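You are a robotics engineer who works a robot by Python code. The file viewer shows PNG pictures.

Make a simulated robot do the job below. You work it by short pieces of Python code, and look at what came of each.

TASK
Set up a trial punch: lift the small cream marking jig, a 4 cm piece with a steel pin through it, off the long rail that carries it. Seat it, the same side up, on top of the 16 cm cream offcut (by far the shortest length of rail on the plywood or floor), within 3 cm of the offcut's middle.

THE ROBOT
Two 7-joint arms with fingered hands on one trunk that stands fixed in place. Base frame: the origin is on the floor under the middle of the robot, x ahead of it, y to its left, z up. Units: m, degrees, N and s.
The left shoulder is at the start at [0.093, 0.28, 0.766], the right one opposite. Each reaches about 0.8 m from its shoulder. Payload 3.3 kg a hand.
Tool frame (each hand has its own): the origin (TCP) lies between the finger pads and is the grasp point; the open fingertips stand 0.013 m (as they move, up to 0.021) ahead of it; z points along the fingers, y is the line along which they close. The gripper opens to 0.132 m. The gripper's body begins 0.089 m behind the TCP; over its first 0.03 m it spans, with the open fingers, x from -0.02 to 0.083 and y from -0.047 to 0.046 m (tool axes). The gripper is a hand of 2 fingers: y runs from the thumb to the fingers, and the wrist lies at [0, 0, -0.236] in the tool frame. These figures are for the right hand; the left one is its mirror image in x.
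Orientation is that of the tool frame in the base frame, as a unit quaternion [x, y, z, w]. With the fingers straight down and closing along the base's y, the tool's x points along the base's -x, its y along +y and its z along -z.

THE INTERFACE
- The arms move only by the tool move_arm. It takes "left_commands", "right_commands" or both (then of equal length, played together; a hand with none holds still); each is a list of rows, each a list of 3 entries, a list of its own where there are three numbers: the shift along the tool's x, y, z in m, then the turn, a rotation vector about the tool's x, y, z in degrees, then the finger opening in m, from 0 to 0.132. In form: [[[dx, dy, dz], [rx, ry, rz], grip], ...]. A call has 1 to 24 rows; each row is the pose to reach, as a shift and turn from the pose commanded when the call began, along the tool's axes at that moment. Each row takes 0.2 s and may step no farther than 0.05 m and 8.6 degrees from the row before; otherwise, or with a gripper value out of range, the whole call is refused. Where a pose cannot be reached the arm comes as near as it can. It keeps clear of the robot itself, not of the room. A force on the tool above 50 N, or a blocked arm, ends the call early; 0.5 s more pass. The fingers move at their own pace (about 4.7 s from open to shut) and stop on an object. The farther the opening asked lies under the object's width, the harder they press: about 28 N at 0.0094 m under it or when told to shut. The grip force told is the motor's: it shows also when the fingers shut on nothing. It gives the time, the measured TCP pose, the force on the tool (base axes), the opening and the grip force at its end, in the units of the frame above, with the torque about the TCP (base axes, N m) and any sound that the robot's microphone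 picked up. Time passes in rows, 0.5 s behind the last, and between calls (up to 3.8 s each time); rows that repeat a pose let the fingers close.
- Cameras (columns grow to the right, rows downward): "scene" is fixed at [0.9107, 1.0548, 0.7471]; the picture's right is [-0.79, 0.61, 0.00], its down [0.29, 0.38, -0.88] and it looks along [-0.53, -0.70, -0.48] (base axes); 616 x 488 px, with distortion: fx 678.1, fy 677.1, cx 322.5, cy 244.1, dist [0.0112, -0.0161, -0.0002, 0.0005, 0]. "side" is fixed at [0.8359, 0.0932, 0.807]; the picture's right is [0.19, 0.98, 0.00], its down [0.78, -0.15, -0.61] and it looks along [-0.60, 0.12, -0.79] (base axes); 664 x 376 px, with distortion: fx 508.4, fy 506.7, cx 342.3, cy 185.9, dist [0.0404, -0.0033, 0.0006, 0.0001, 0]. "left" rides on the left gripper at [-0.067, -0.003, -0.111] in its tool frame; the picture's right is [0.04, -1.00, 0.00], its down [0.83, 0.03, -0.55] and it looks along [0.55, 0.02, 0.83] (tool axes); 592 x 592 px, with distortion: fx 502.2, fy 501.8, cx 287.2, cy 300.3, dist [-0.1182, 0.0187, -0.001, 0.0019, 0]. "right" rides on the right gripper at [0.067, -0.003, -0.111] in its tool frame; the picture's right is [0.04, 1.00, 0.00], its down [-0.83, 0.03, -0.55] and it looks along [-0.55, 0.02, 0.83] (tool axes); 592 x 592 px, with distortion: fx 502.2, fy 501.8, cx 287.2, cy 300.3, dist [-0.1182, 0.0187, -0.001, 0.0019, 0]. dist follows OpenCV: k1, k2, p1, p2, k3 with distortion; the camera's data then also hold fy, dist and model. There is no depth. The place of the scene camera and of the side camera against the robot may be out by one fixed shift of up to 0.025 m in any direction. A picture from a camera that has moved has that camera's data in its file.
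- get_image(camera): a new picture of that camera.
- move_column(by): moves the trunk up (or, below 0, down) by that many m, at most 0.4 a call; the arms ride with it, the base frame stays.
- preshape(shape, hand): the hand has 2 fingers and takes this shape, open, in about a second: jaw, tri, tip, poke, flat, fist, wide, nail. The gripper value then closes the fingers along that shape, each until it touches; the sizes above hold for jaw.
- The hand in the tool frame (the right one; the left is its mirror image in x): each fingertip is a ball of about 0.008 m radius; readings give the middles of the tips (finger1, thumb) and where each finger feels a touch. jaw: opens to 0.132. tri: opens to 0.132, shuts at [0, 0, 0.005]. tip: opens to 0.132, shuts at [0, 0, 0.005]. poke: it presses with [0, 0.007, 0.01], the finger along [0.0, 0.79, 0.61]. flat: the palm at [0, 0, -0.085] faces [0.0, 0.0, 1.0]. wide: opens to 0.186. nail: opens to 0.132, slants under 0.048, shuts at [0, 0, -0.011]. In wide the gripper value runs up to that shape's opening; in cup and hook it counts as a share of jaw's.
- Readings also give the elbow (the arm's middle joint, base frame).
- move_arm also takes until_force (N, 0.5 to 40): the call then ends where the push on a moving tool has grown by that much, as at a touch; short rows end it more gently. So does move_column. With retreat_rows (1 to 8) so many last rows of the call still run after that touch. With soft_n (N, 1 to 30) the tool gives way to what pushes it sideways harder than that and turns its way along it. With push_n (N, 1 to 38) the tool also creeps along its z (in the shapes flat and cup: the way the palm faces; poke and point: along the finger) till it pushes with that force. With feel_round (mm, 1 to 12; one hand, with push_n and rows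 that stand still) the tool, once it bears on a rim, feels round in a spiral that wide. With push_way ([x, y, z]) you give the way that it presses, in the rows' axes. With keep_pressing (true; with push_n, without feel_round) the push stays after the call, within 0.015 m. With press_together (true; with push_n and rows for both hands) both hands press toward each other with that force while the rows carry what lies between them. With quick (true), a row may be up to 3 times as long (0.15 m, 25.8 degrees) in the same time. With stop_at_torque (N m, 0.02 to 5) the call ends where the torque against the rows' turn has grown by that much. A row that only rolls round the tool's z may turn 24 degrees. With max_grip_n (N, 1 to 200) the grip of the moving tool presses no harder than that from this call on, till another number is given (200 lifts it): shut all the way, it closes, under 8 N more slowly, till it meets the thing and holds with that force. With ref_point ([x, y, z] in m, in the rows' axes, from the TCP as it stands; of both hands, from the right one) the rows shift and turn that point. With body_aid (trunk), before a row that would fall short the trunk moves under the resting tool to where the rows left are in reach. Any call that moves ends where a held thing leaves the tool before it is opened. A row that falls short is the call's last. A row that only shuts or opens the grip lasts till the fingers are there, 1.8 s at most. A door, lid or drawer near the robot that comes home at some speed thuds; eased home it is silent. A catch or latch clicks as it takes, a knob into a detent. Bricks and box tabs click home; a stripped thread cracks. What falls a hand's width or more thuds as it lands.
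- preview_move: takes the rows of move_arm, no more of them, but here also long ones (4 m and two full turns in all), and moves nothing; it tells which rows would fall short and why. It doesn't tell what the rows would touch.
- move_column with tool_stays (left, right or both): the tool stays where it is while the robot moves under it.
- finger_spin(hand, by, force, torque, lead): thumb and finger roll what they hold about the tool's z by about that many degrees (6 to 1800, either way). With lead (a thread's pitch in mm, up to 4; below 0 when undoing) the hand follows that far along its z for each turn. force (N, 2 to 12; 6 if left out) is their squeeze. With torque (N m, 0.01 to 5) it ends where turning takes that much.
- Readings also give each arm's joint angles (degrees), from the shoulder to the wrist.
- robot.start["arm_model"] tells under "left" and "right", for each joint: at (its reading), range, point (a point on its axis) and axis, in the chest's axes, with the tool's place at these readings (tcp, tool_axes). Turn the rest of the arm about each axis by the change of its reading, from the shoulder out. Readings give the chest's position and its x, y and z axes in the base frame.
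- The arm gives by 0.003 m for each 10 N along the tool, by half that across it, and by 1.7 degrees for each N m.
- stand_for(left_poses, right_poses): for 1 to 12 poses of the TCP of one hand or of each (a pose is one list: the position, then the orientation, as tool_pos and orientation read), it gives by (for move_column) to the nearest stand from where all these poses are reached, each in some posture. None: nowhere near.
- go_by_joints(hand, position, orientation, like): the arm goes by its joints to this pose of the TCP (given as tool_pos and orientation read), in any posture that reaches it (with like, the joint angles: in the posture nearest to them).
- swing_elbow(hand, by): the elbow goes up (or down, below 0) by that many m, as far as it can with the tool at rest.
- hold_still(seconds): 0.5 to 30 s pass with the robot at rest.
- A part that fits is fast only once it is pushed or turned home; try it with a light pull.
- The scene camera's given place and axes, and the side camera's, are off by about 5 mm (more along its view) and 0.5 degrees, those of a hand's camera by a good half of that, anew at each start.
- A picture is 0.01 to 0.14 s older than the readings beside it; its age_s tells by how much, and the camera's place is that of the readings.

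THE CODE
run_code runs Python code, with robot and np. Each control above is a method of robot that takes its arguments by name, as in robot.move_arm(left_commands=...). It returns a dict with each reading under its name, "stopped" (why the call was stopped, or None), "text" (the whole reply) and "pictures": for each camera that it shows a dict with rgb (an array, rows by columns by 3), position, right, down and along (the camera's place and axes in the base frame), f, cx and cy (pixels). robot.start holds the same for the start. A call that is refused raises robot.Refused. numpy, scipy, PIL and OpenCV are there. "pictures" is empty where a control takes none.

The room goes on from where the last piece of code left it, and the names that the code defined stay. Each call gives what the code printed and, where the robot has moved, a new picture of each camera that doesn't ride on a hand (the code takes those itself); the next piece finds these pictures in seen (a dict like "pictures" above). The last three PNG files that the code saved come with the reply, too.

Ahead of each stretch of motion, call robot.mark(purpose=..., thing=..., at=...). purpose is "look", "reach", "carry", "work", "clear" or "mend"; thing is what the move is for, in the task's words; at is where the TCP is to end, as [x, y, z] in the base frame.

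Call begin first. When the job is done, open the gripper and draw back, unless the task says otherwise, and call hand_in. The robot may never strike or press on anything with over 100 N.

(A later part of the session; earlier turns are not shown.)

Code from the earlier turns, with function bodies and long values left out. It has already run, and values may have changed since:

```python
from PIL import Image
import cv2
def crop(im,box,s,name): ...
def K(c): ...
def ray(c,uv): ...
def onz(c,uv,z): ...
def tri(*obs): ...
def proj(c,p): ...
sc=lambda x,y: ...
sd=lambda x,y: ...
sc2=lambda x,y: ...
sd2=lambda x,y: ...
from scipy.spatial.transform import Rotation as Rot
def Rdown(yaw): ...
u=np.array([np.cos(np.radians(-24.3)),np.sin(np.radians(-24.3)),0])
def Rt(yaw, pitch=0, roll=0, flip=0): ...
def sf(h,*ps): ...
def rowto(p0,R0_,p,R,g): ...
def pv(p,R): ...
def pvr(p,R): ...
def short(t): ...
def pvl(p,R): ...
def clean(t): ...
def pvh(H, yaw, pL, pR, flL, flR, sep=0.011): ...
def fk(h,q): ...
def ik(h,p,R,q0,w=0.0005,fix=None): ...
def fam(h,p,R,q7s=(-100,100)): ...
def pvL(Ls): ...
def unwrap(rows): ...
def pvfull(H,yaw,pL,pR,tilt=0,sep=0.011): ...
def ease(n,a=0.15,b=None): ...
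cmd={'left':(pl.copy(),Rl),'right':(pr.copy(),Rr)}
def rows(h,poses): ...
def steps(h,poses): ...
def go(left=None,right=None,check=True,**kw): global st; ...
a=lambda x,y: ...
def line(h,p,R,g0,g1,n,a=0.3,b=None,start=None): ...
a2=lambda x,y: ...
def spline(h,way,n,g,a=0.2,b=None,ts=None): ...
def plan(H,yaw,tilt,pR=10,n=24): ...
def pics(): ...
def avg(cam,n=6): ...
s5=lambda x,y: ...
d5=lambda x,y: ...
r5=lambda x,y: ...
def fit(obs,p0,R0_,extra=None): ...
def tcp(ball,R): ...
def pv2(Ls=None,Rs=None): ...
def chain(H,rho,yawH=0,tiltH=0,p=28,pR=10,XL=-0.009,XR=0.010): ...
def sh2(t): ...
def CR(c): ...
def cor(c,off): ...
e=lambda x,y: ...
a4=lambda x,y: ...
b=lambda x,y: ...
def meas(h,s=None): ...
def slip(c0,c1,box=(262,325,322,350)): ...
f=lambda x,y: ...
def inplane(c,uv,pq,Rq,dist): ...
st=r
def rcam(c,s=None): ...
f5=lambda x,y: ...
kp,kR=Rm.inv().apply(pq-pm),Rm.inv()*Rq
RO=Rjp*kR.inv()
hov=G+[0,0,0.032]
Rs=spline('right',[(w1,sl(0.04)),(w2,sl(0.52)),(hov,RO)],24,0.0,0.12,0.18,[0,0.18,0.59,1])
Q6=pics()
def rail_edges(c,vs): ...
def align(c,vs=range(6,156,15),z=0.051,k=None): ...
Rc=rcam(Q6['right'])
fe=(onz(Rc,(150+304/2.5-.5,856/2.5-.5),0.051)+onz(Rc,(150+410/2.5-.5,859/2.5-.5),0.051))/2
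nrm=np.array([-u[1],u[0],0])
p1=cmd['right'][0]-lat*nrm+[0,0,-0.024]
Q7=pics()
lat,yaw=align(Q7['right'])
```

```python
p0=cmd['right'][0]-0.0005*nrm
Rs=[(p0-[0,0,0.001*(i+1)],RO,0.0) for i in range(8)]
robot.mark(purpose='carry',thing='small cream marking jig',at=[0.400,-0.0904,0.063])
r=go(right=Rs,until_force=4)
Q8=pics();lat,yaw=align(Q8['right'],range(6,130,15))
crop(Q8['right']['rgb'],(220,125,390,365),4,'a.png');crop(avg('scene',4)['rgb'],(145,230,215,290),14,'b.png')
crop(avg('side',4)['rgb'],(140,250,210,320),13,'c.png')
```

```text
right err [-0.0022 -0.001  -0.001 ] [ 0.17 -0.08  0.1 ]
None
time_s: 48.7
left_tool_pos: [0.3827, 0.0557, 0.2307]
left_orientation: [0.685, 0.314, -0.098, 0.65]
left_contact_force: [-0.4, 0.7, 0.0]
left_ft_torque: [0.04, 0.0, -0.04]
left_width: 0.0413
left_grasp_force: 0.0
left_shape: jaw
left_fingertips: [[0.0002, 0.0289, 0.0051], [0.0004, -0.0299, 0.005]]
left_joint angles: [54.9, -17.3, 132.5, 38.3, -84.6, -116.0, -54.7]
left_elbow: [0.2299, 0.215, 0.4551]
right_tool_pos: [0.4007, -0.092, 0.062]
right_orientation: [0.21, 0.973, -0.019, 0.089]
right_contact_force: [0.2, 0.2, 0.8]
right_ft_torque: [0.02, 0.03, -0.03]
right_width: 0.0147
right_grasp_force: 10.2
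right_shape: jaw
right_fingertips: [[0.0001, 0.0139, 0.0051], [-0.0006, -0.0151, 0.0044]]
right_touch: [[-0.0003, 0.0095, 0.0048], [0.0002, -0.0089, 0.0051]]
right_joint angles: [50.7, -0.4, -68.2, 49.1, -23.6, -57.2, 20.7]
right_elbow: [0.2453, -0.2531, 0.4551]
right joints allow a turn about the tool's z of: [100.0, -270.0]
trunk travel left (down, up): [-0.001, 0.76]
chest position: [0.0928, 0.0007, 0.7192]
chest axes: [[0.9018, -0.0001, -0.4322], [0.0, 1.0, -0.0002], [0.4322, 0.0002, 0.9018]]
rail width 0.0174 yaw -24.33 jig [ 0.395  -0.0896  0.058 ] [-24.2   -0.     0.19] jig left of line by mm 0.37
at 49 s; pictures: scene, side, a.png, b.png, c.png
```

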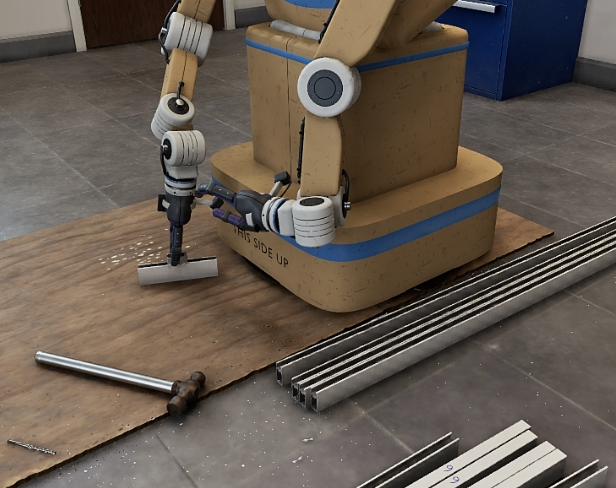

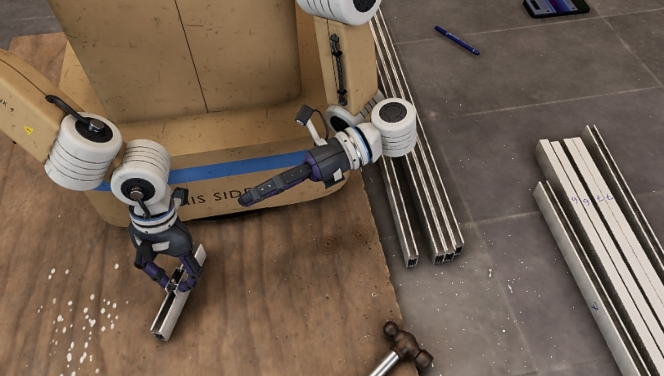

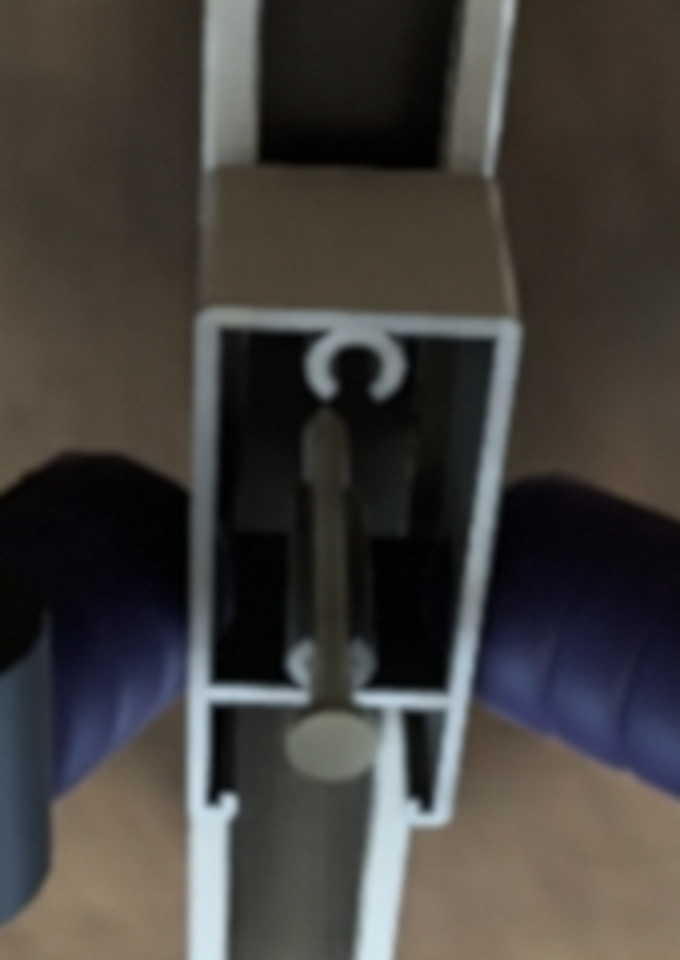

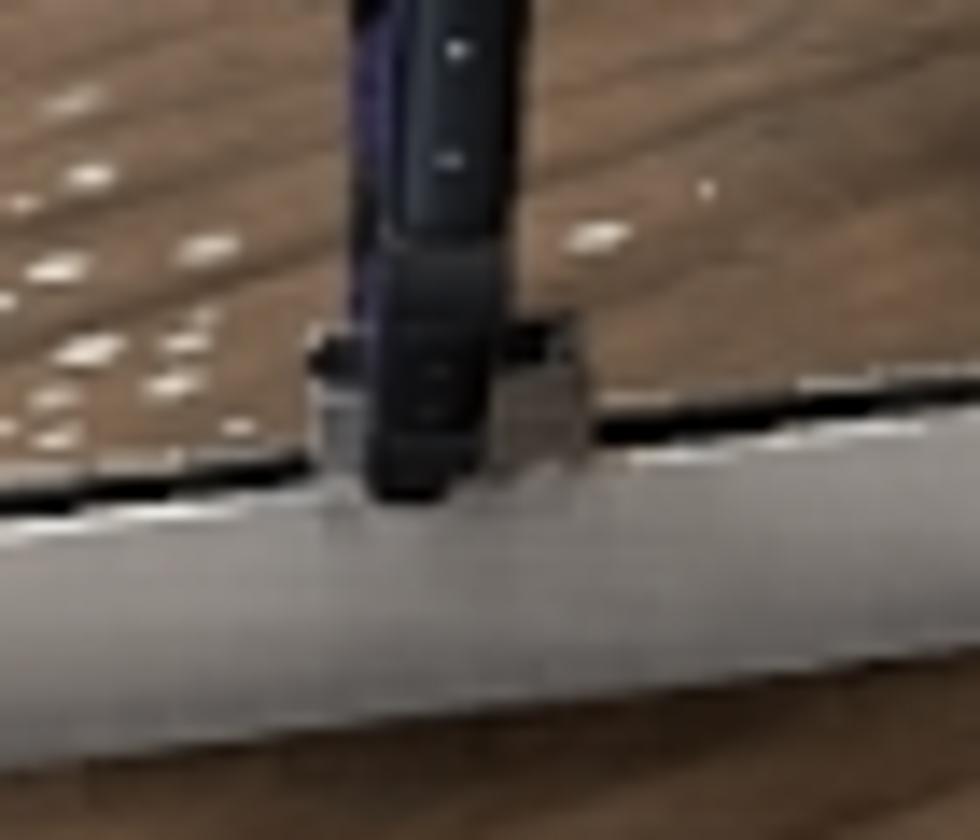

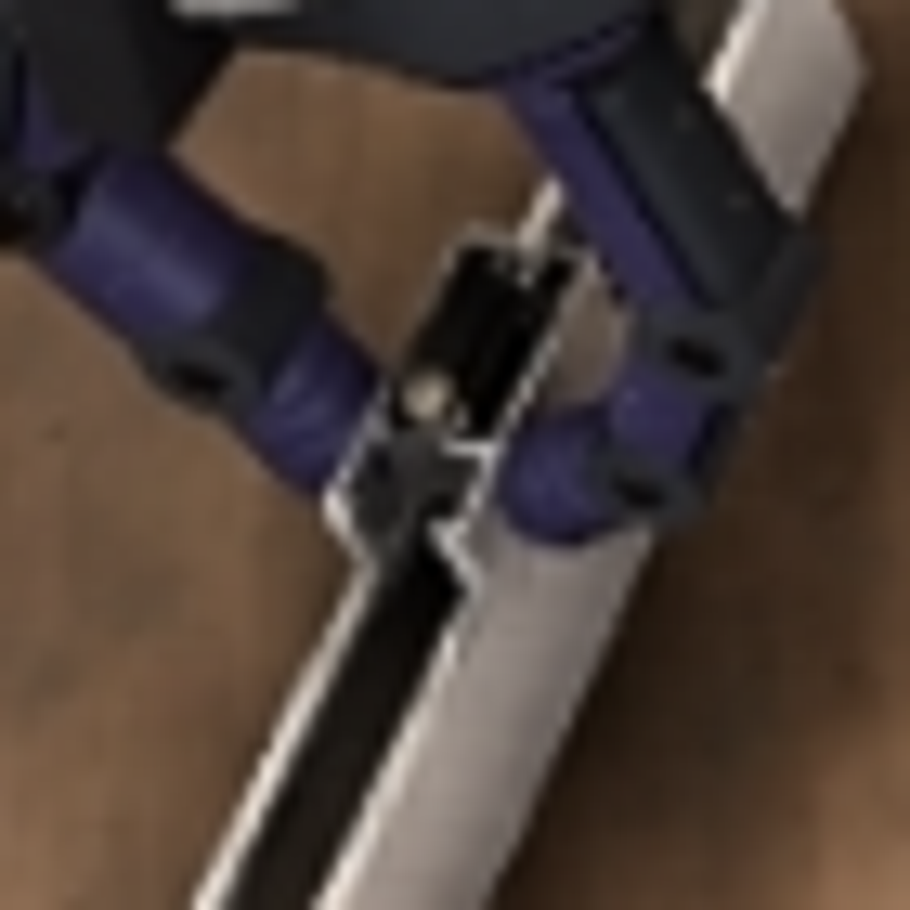

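```python
p0=cmd['right'][0]
Rs=[(p0-[0,0,0.0006*(i+1)],RO,0.0) for i in range(4)]
robot.mark(purpose='work',thing='small cream marking jig',at=[0.4007,-0.092,0.0605])
r=go(right=Rs,until_force=2.5)
Q9=pics();lat,yaw=align(Q9['right'],range(6,130,15))
crop(Q9['right']['rgb'],(220,125,390,365),4,'a.png');crop(avg('scene',4)['rgb'],(145,230,215,290),14,'b.png')
```

```text
right err [-0.0016 -0.0008  0.0006] [ 0.17 -0.08  0.1 ]
stopped in row 4 (right hand): the force on the tool changed by as much as was asked; the commanded pose now lies on the row's line, as far along as the tool got
time_s: 51.1
left_tool_pos: [0.3817, 0.0556, 0.2344]
left_orientation: [0.685, 0.314, -0.098, 0.65]
left_contact_force: [0.1, 0.3, -0.6]
left_ft_torque: [-0.01, -0.03, -0.04]
left_width: 0.0413
left_grasp_force: 0.0
left_shape: jaw
left_fingertips: [[0.0002, 0.0289, 0.0051], [0.0004, -0.0299, 0.005]]
left_joint angles: [54.2, -17.3, 131.0, 38.1, -83.4, -114.7, -55.5]
left_elbow: [0.2274, 0.2143, 0.4539]
right_tool_pos: [0.4013, -0.0918, 0.0612]
right_orientation: [0.21, 0.973, -0.019, 0.089]
right_contact_force: [0.0, 0.3, 1.1]
right_ft_torque: [0.02, 0.06, 0.0]
right_width: 0.0147
right_grasp_force: 10.7
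right_shape: jaw
right_fingertips: [[0.0001, 0.0139, 0.0051], [-0.0006, -0.0151, 0.0044]]
right_touch: [[0.0006, 0.0097, 0.0055], [-0.0004, -0.0089, 0.0039]]
right_joint angles: [51.0, -1.4, -68.9, 46.0, -22.3, -55.2, 19.9]
right_elbow: [0.2427, -0.2459, 0.4536]
right joints allow a turn about the tool's z of: [100.0, -200.0]
trunk travel left (down, up): [0.0, 0.761]
chest position: [0.0928, -0.0004, 0.7254]
chest axes: [[0.9017, -0.0001, -0.4324], [0.0, 1.0, -0.0002], [0.4324, 0.0002, 0.9017]]
stopped in row 4 (right hand): the force on the tool changed by as much as was asked; the commanded pose now lies on the row's line, as far along as the tool got
rail width 0.0174 yaw -24.4 jig [ 0.3956 -0.0894  0.0572] [-24.2   -0.     0.19] jig left of line by mm -0.04
at 51 s; pictures: scene, side, a.png, b.png
```

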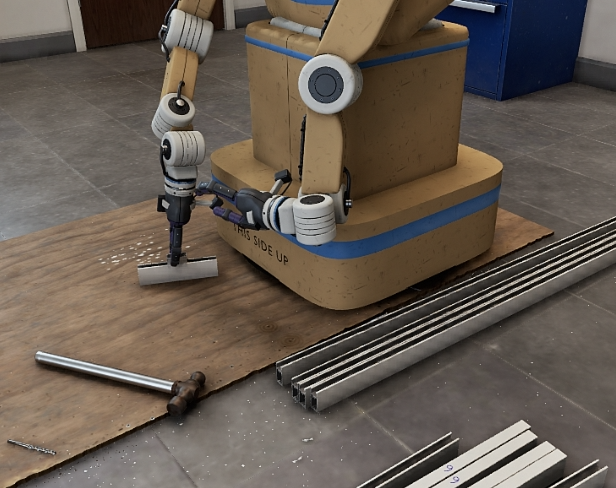

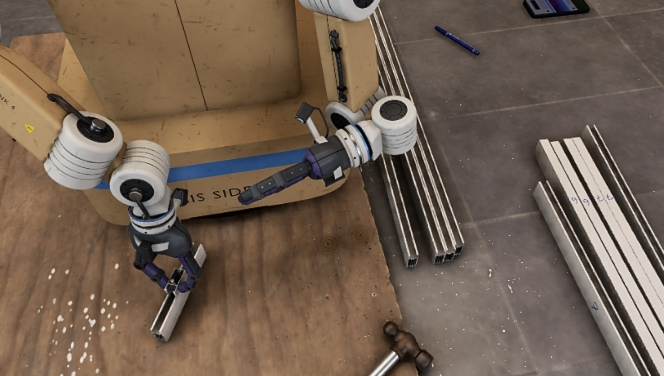

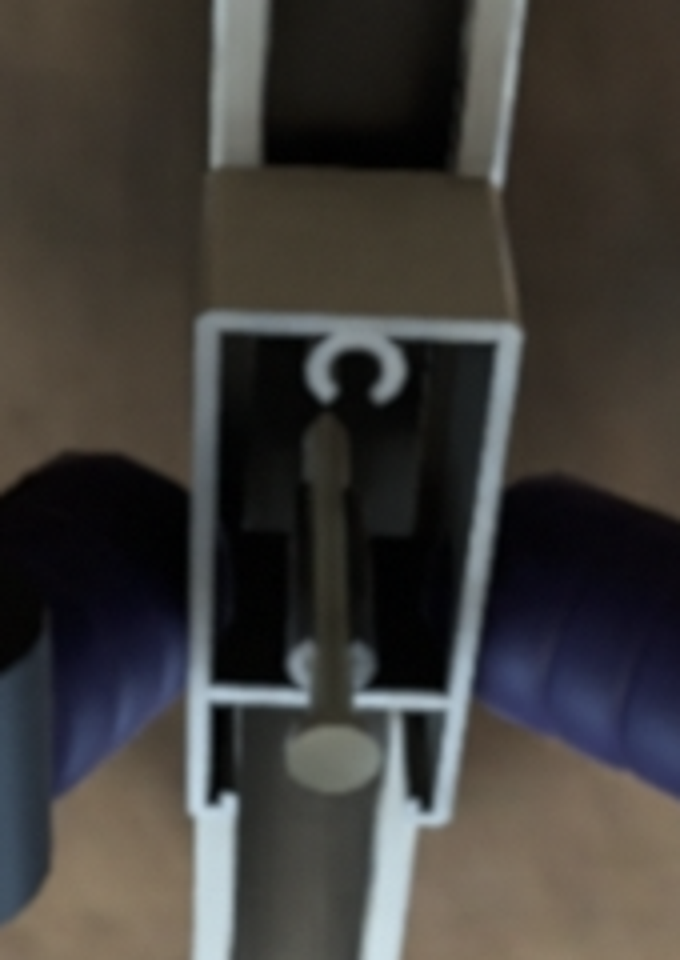

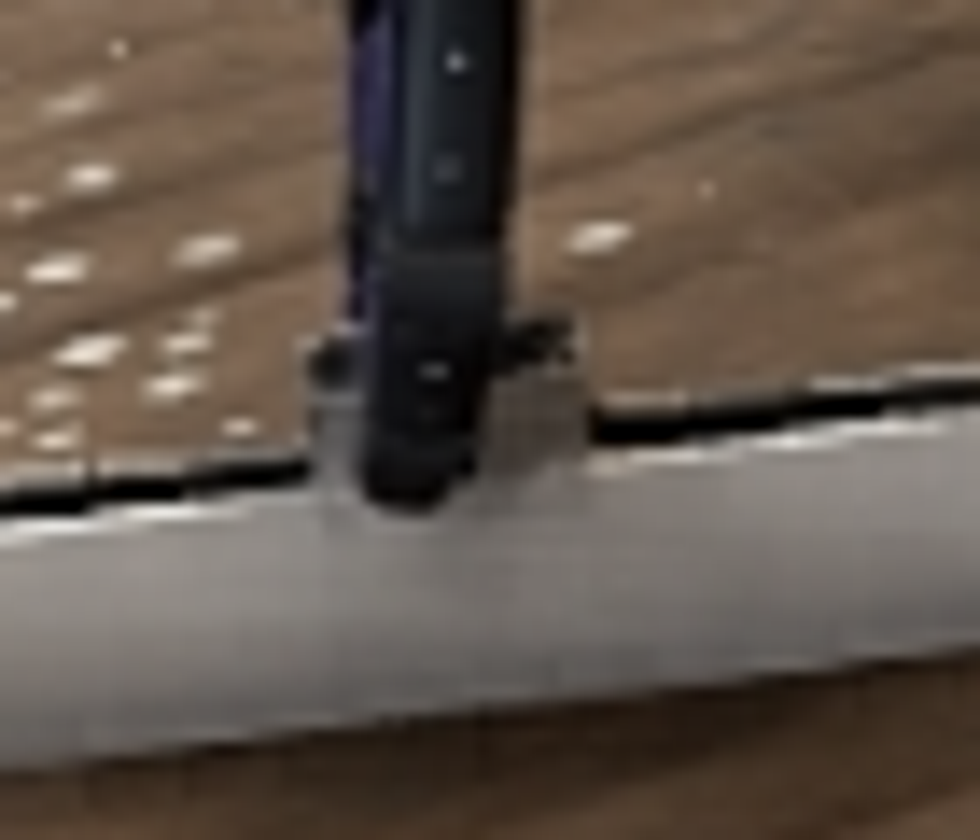

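```python
robot.mark(purpose='clear',thing='small cream marking jig',at=list(st['right_tool_pos']))
r=robot.move_arm(right_commands=[[[0,0,0],[0,0,0],0.040]]);st=r
print({k:r.get(k) for k in ('stopped','right_tool_pos','right_width','right_grasp_force','right_touch','right_contact_force','heard')})
Qa=pics()
crop(Qa['right']['rgb'],(190,100,420,380),3.5,'a.png');crop(avg('side',3)['rgb'],(140,250,210,320),13,'c.png')
```

```text
{'stopped': None, 'right_tool_pos': [0.4023, -0.0904, 0.0611], 'right_width': 0.041, 'right_grasp_force': 0.1, 'right_touch': None, 'right_contact_force': [-0.5, 0.3, -0.9], 'heard': None}
at 53 s; pictures: scene, side, a.png, c.png
```

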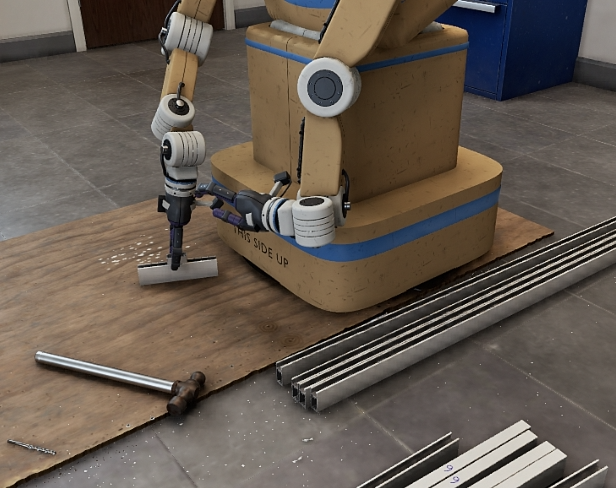

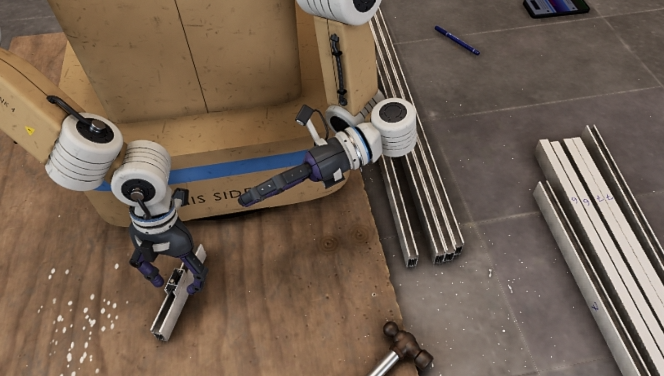

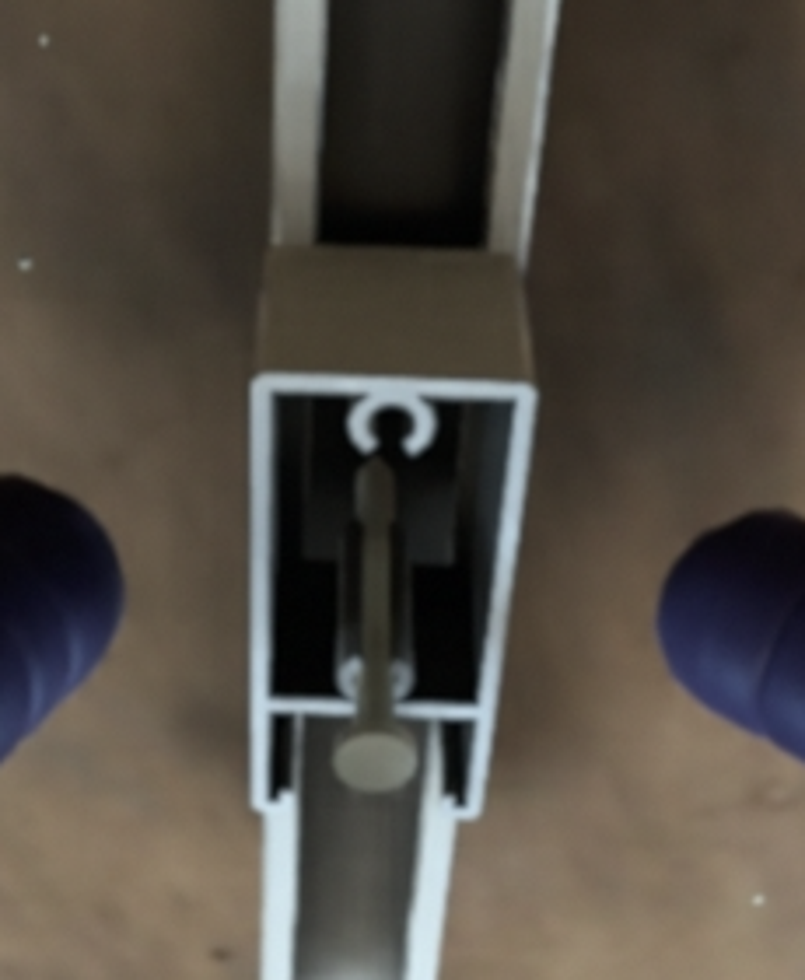

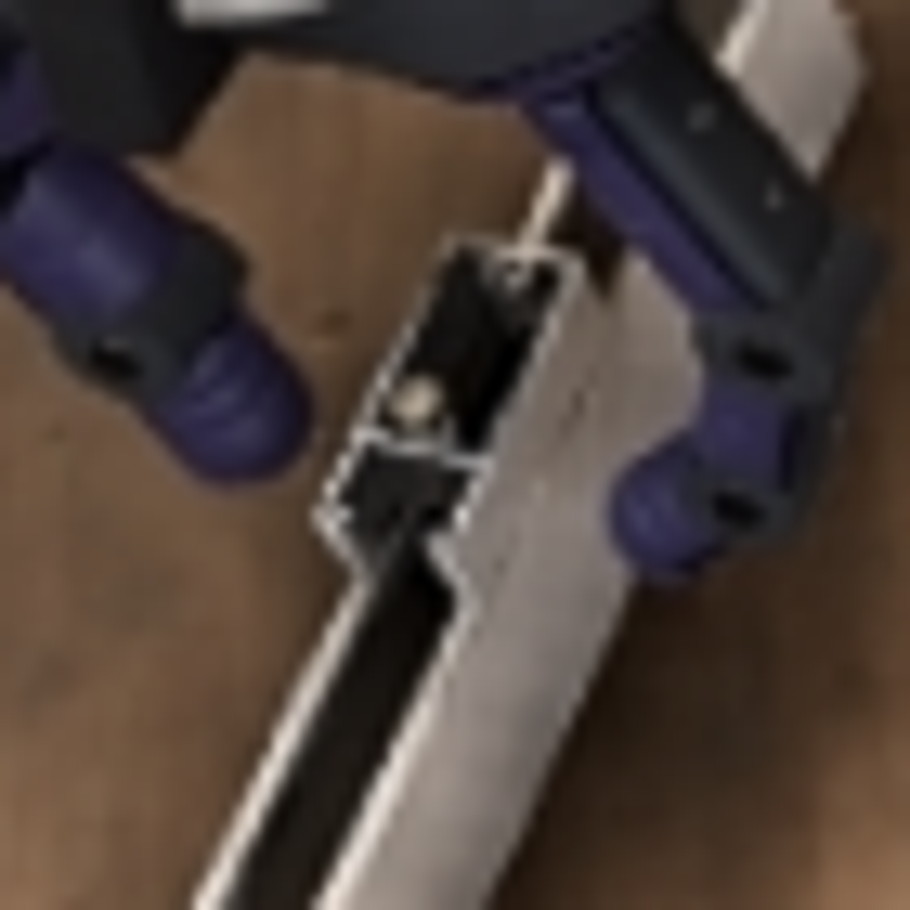

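```python
cmd['right']=meas('right');p0,R0_=cmd['right'];endp=p0+[-0.005,-0.04,0.13]
Rs=spline('right',[(p0+[0,0,0.045],R0_),(endp,R0_)],10,lambda i:0.045+0.005*i,0.3,0.3,[0,0.35,1])
robot.mark(purpose='clear',thing='small cream marking jig',at=endp.tolist())
r=go(right=Rs)
Sf,Df=avg('scene',4),avg('side',4);Rf=robot.get_image(camera='right')['pictures']['right']
crop(Sf['rgb'],(125,240,235,300),9,'a.png');crop(Df['rgb'],(130,230,230,350),8,'b.png');Image.fromarray(Rf['rgb']).save('c.png')
```

```text
right err [-0.0015 -0.0007 -0.0016] [0. 0. 0.]
None
time_s: 55.4
left_tool_pos: [0.383, 0.055, 0.232]
left_orientation: [0.685, 0.314, -0.098, 0.65]
left_contact_force: [0.0, 0.4, -0.9]
left_ft_torque: [-0.01, -0.02, -0.02]
left_width: 0.0413
left_grasp_force: 0.0
left_shape: jaw
left_fingertips: [[0.0002, 0.0289, 0.0051], [0.0004, -0.0299, 0.005]]
left_joint angles: [54.9, -17.3, 132.5, 38.3, -84.6, -116.0, -54.7]
left_elbow: [0.2303, 0.2134, 0.4512]
right_tool_pos: [0.3958, -0.1311, 0.1895]
right_orientation: [0.21, 0.973, -0.019, 0.089]
right_contact_force: [1.6, 0.1, -0.6]
right_ft_torque: [-0.02, 0.0, -0.03]
right_width: 0.0857
right_grasp_force: 0.1
right_shape: jaw
right_fingertips: [[-0.0004, 0.0535, 0.0055], [0.0002, -0.0525, 0.0053]]
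right_joint angles: [33.4, 3.1, -29.6, 92.3, -55.2, -92.3, 18.8]
right_elbow: [0.1725, -0.2848, 0.4246]
right joints allow a turn about the tool's z of: [260.0, -210.0]
trunk travel left (down, up): [0.0, 0.761]
chest position: [0.0931, -0.0004, 0.719]
chest axes: [[0.9018, 0.0, -0.4321], [0.0, 1.0, 0.0], [0.4321, 0.0, 0.9018]]
at 55 s; pictures: scene, side, a.png, b.png, c.png
```

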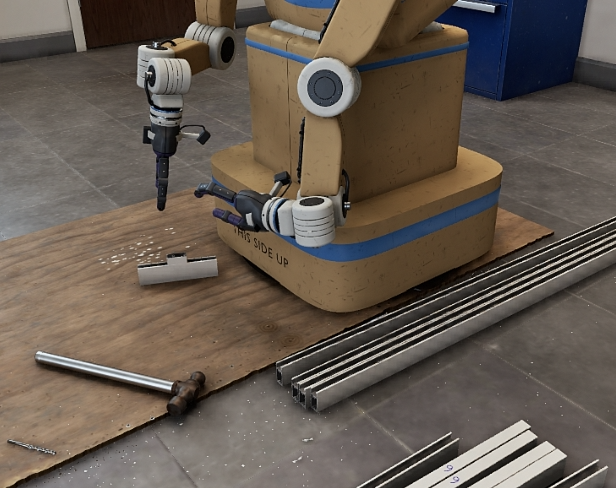

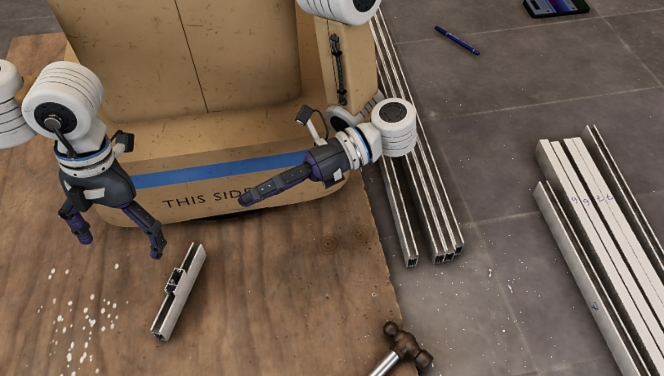

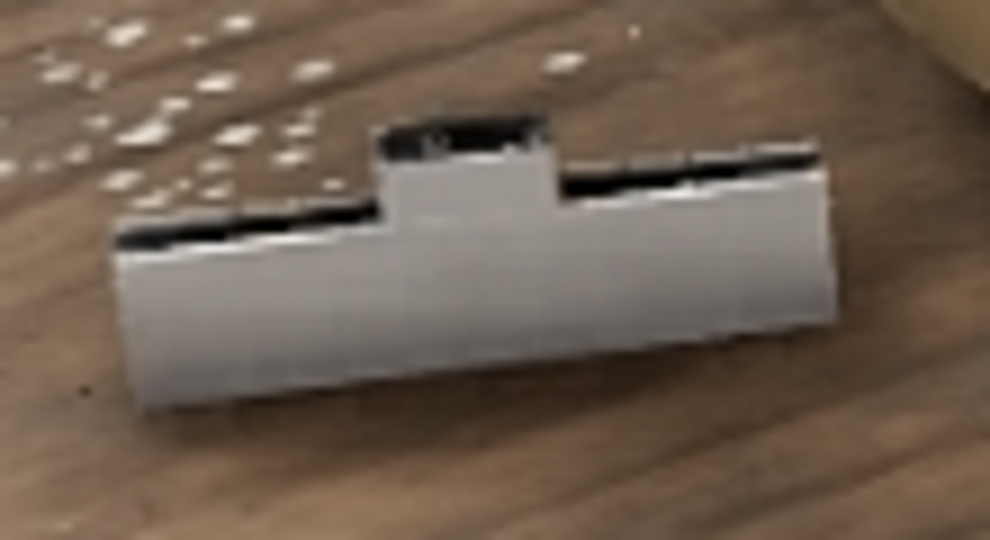

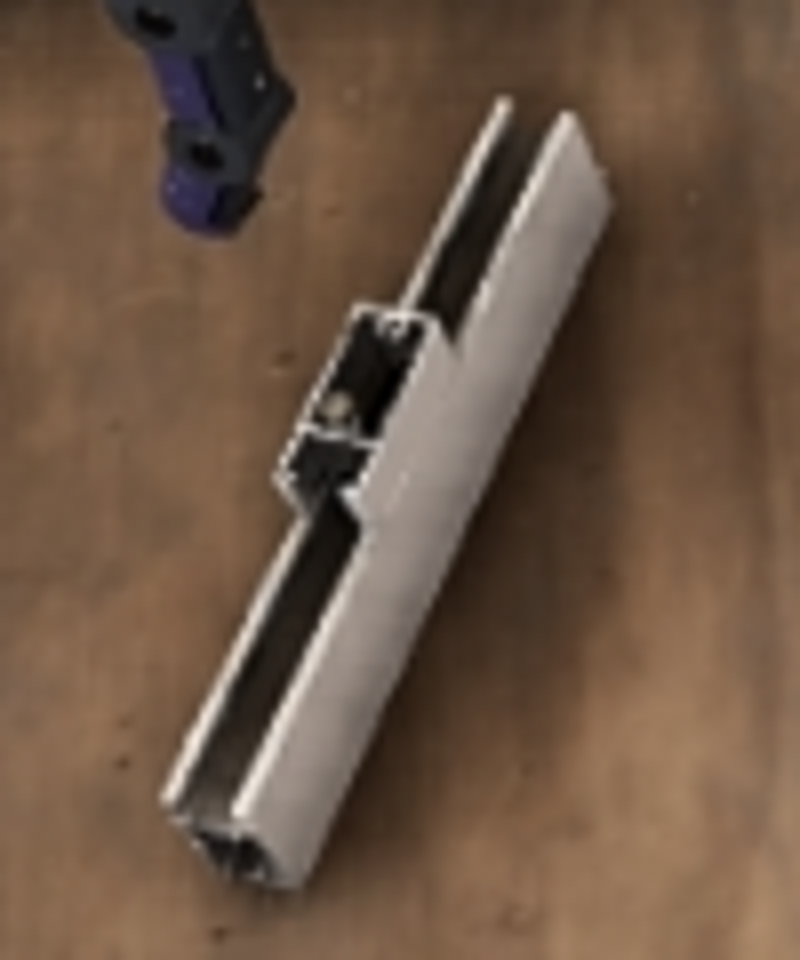

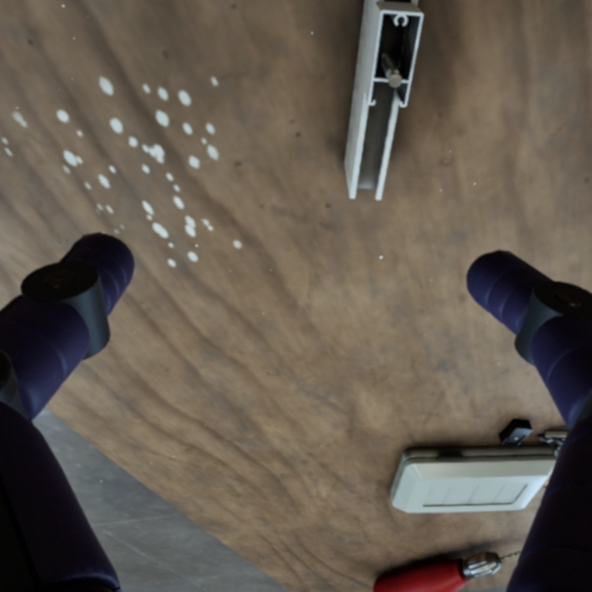

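Request:
hand_in()

```text
Handed in.
```

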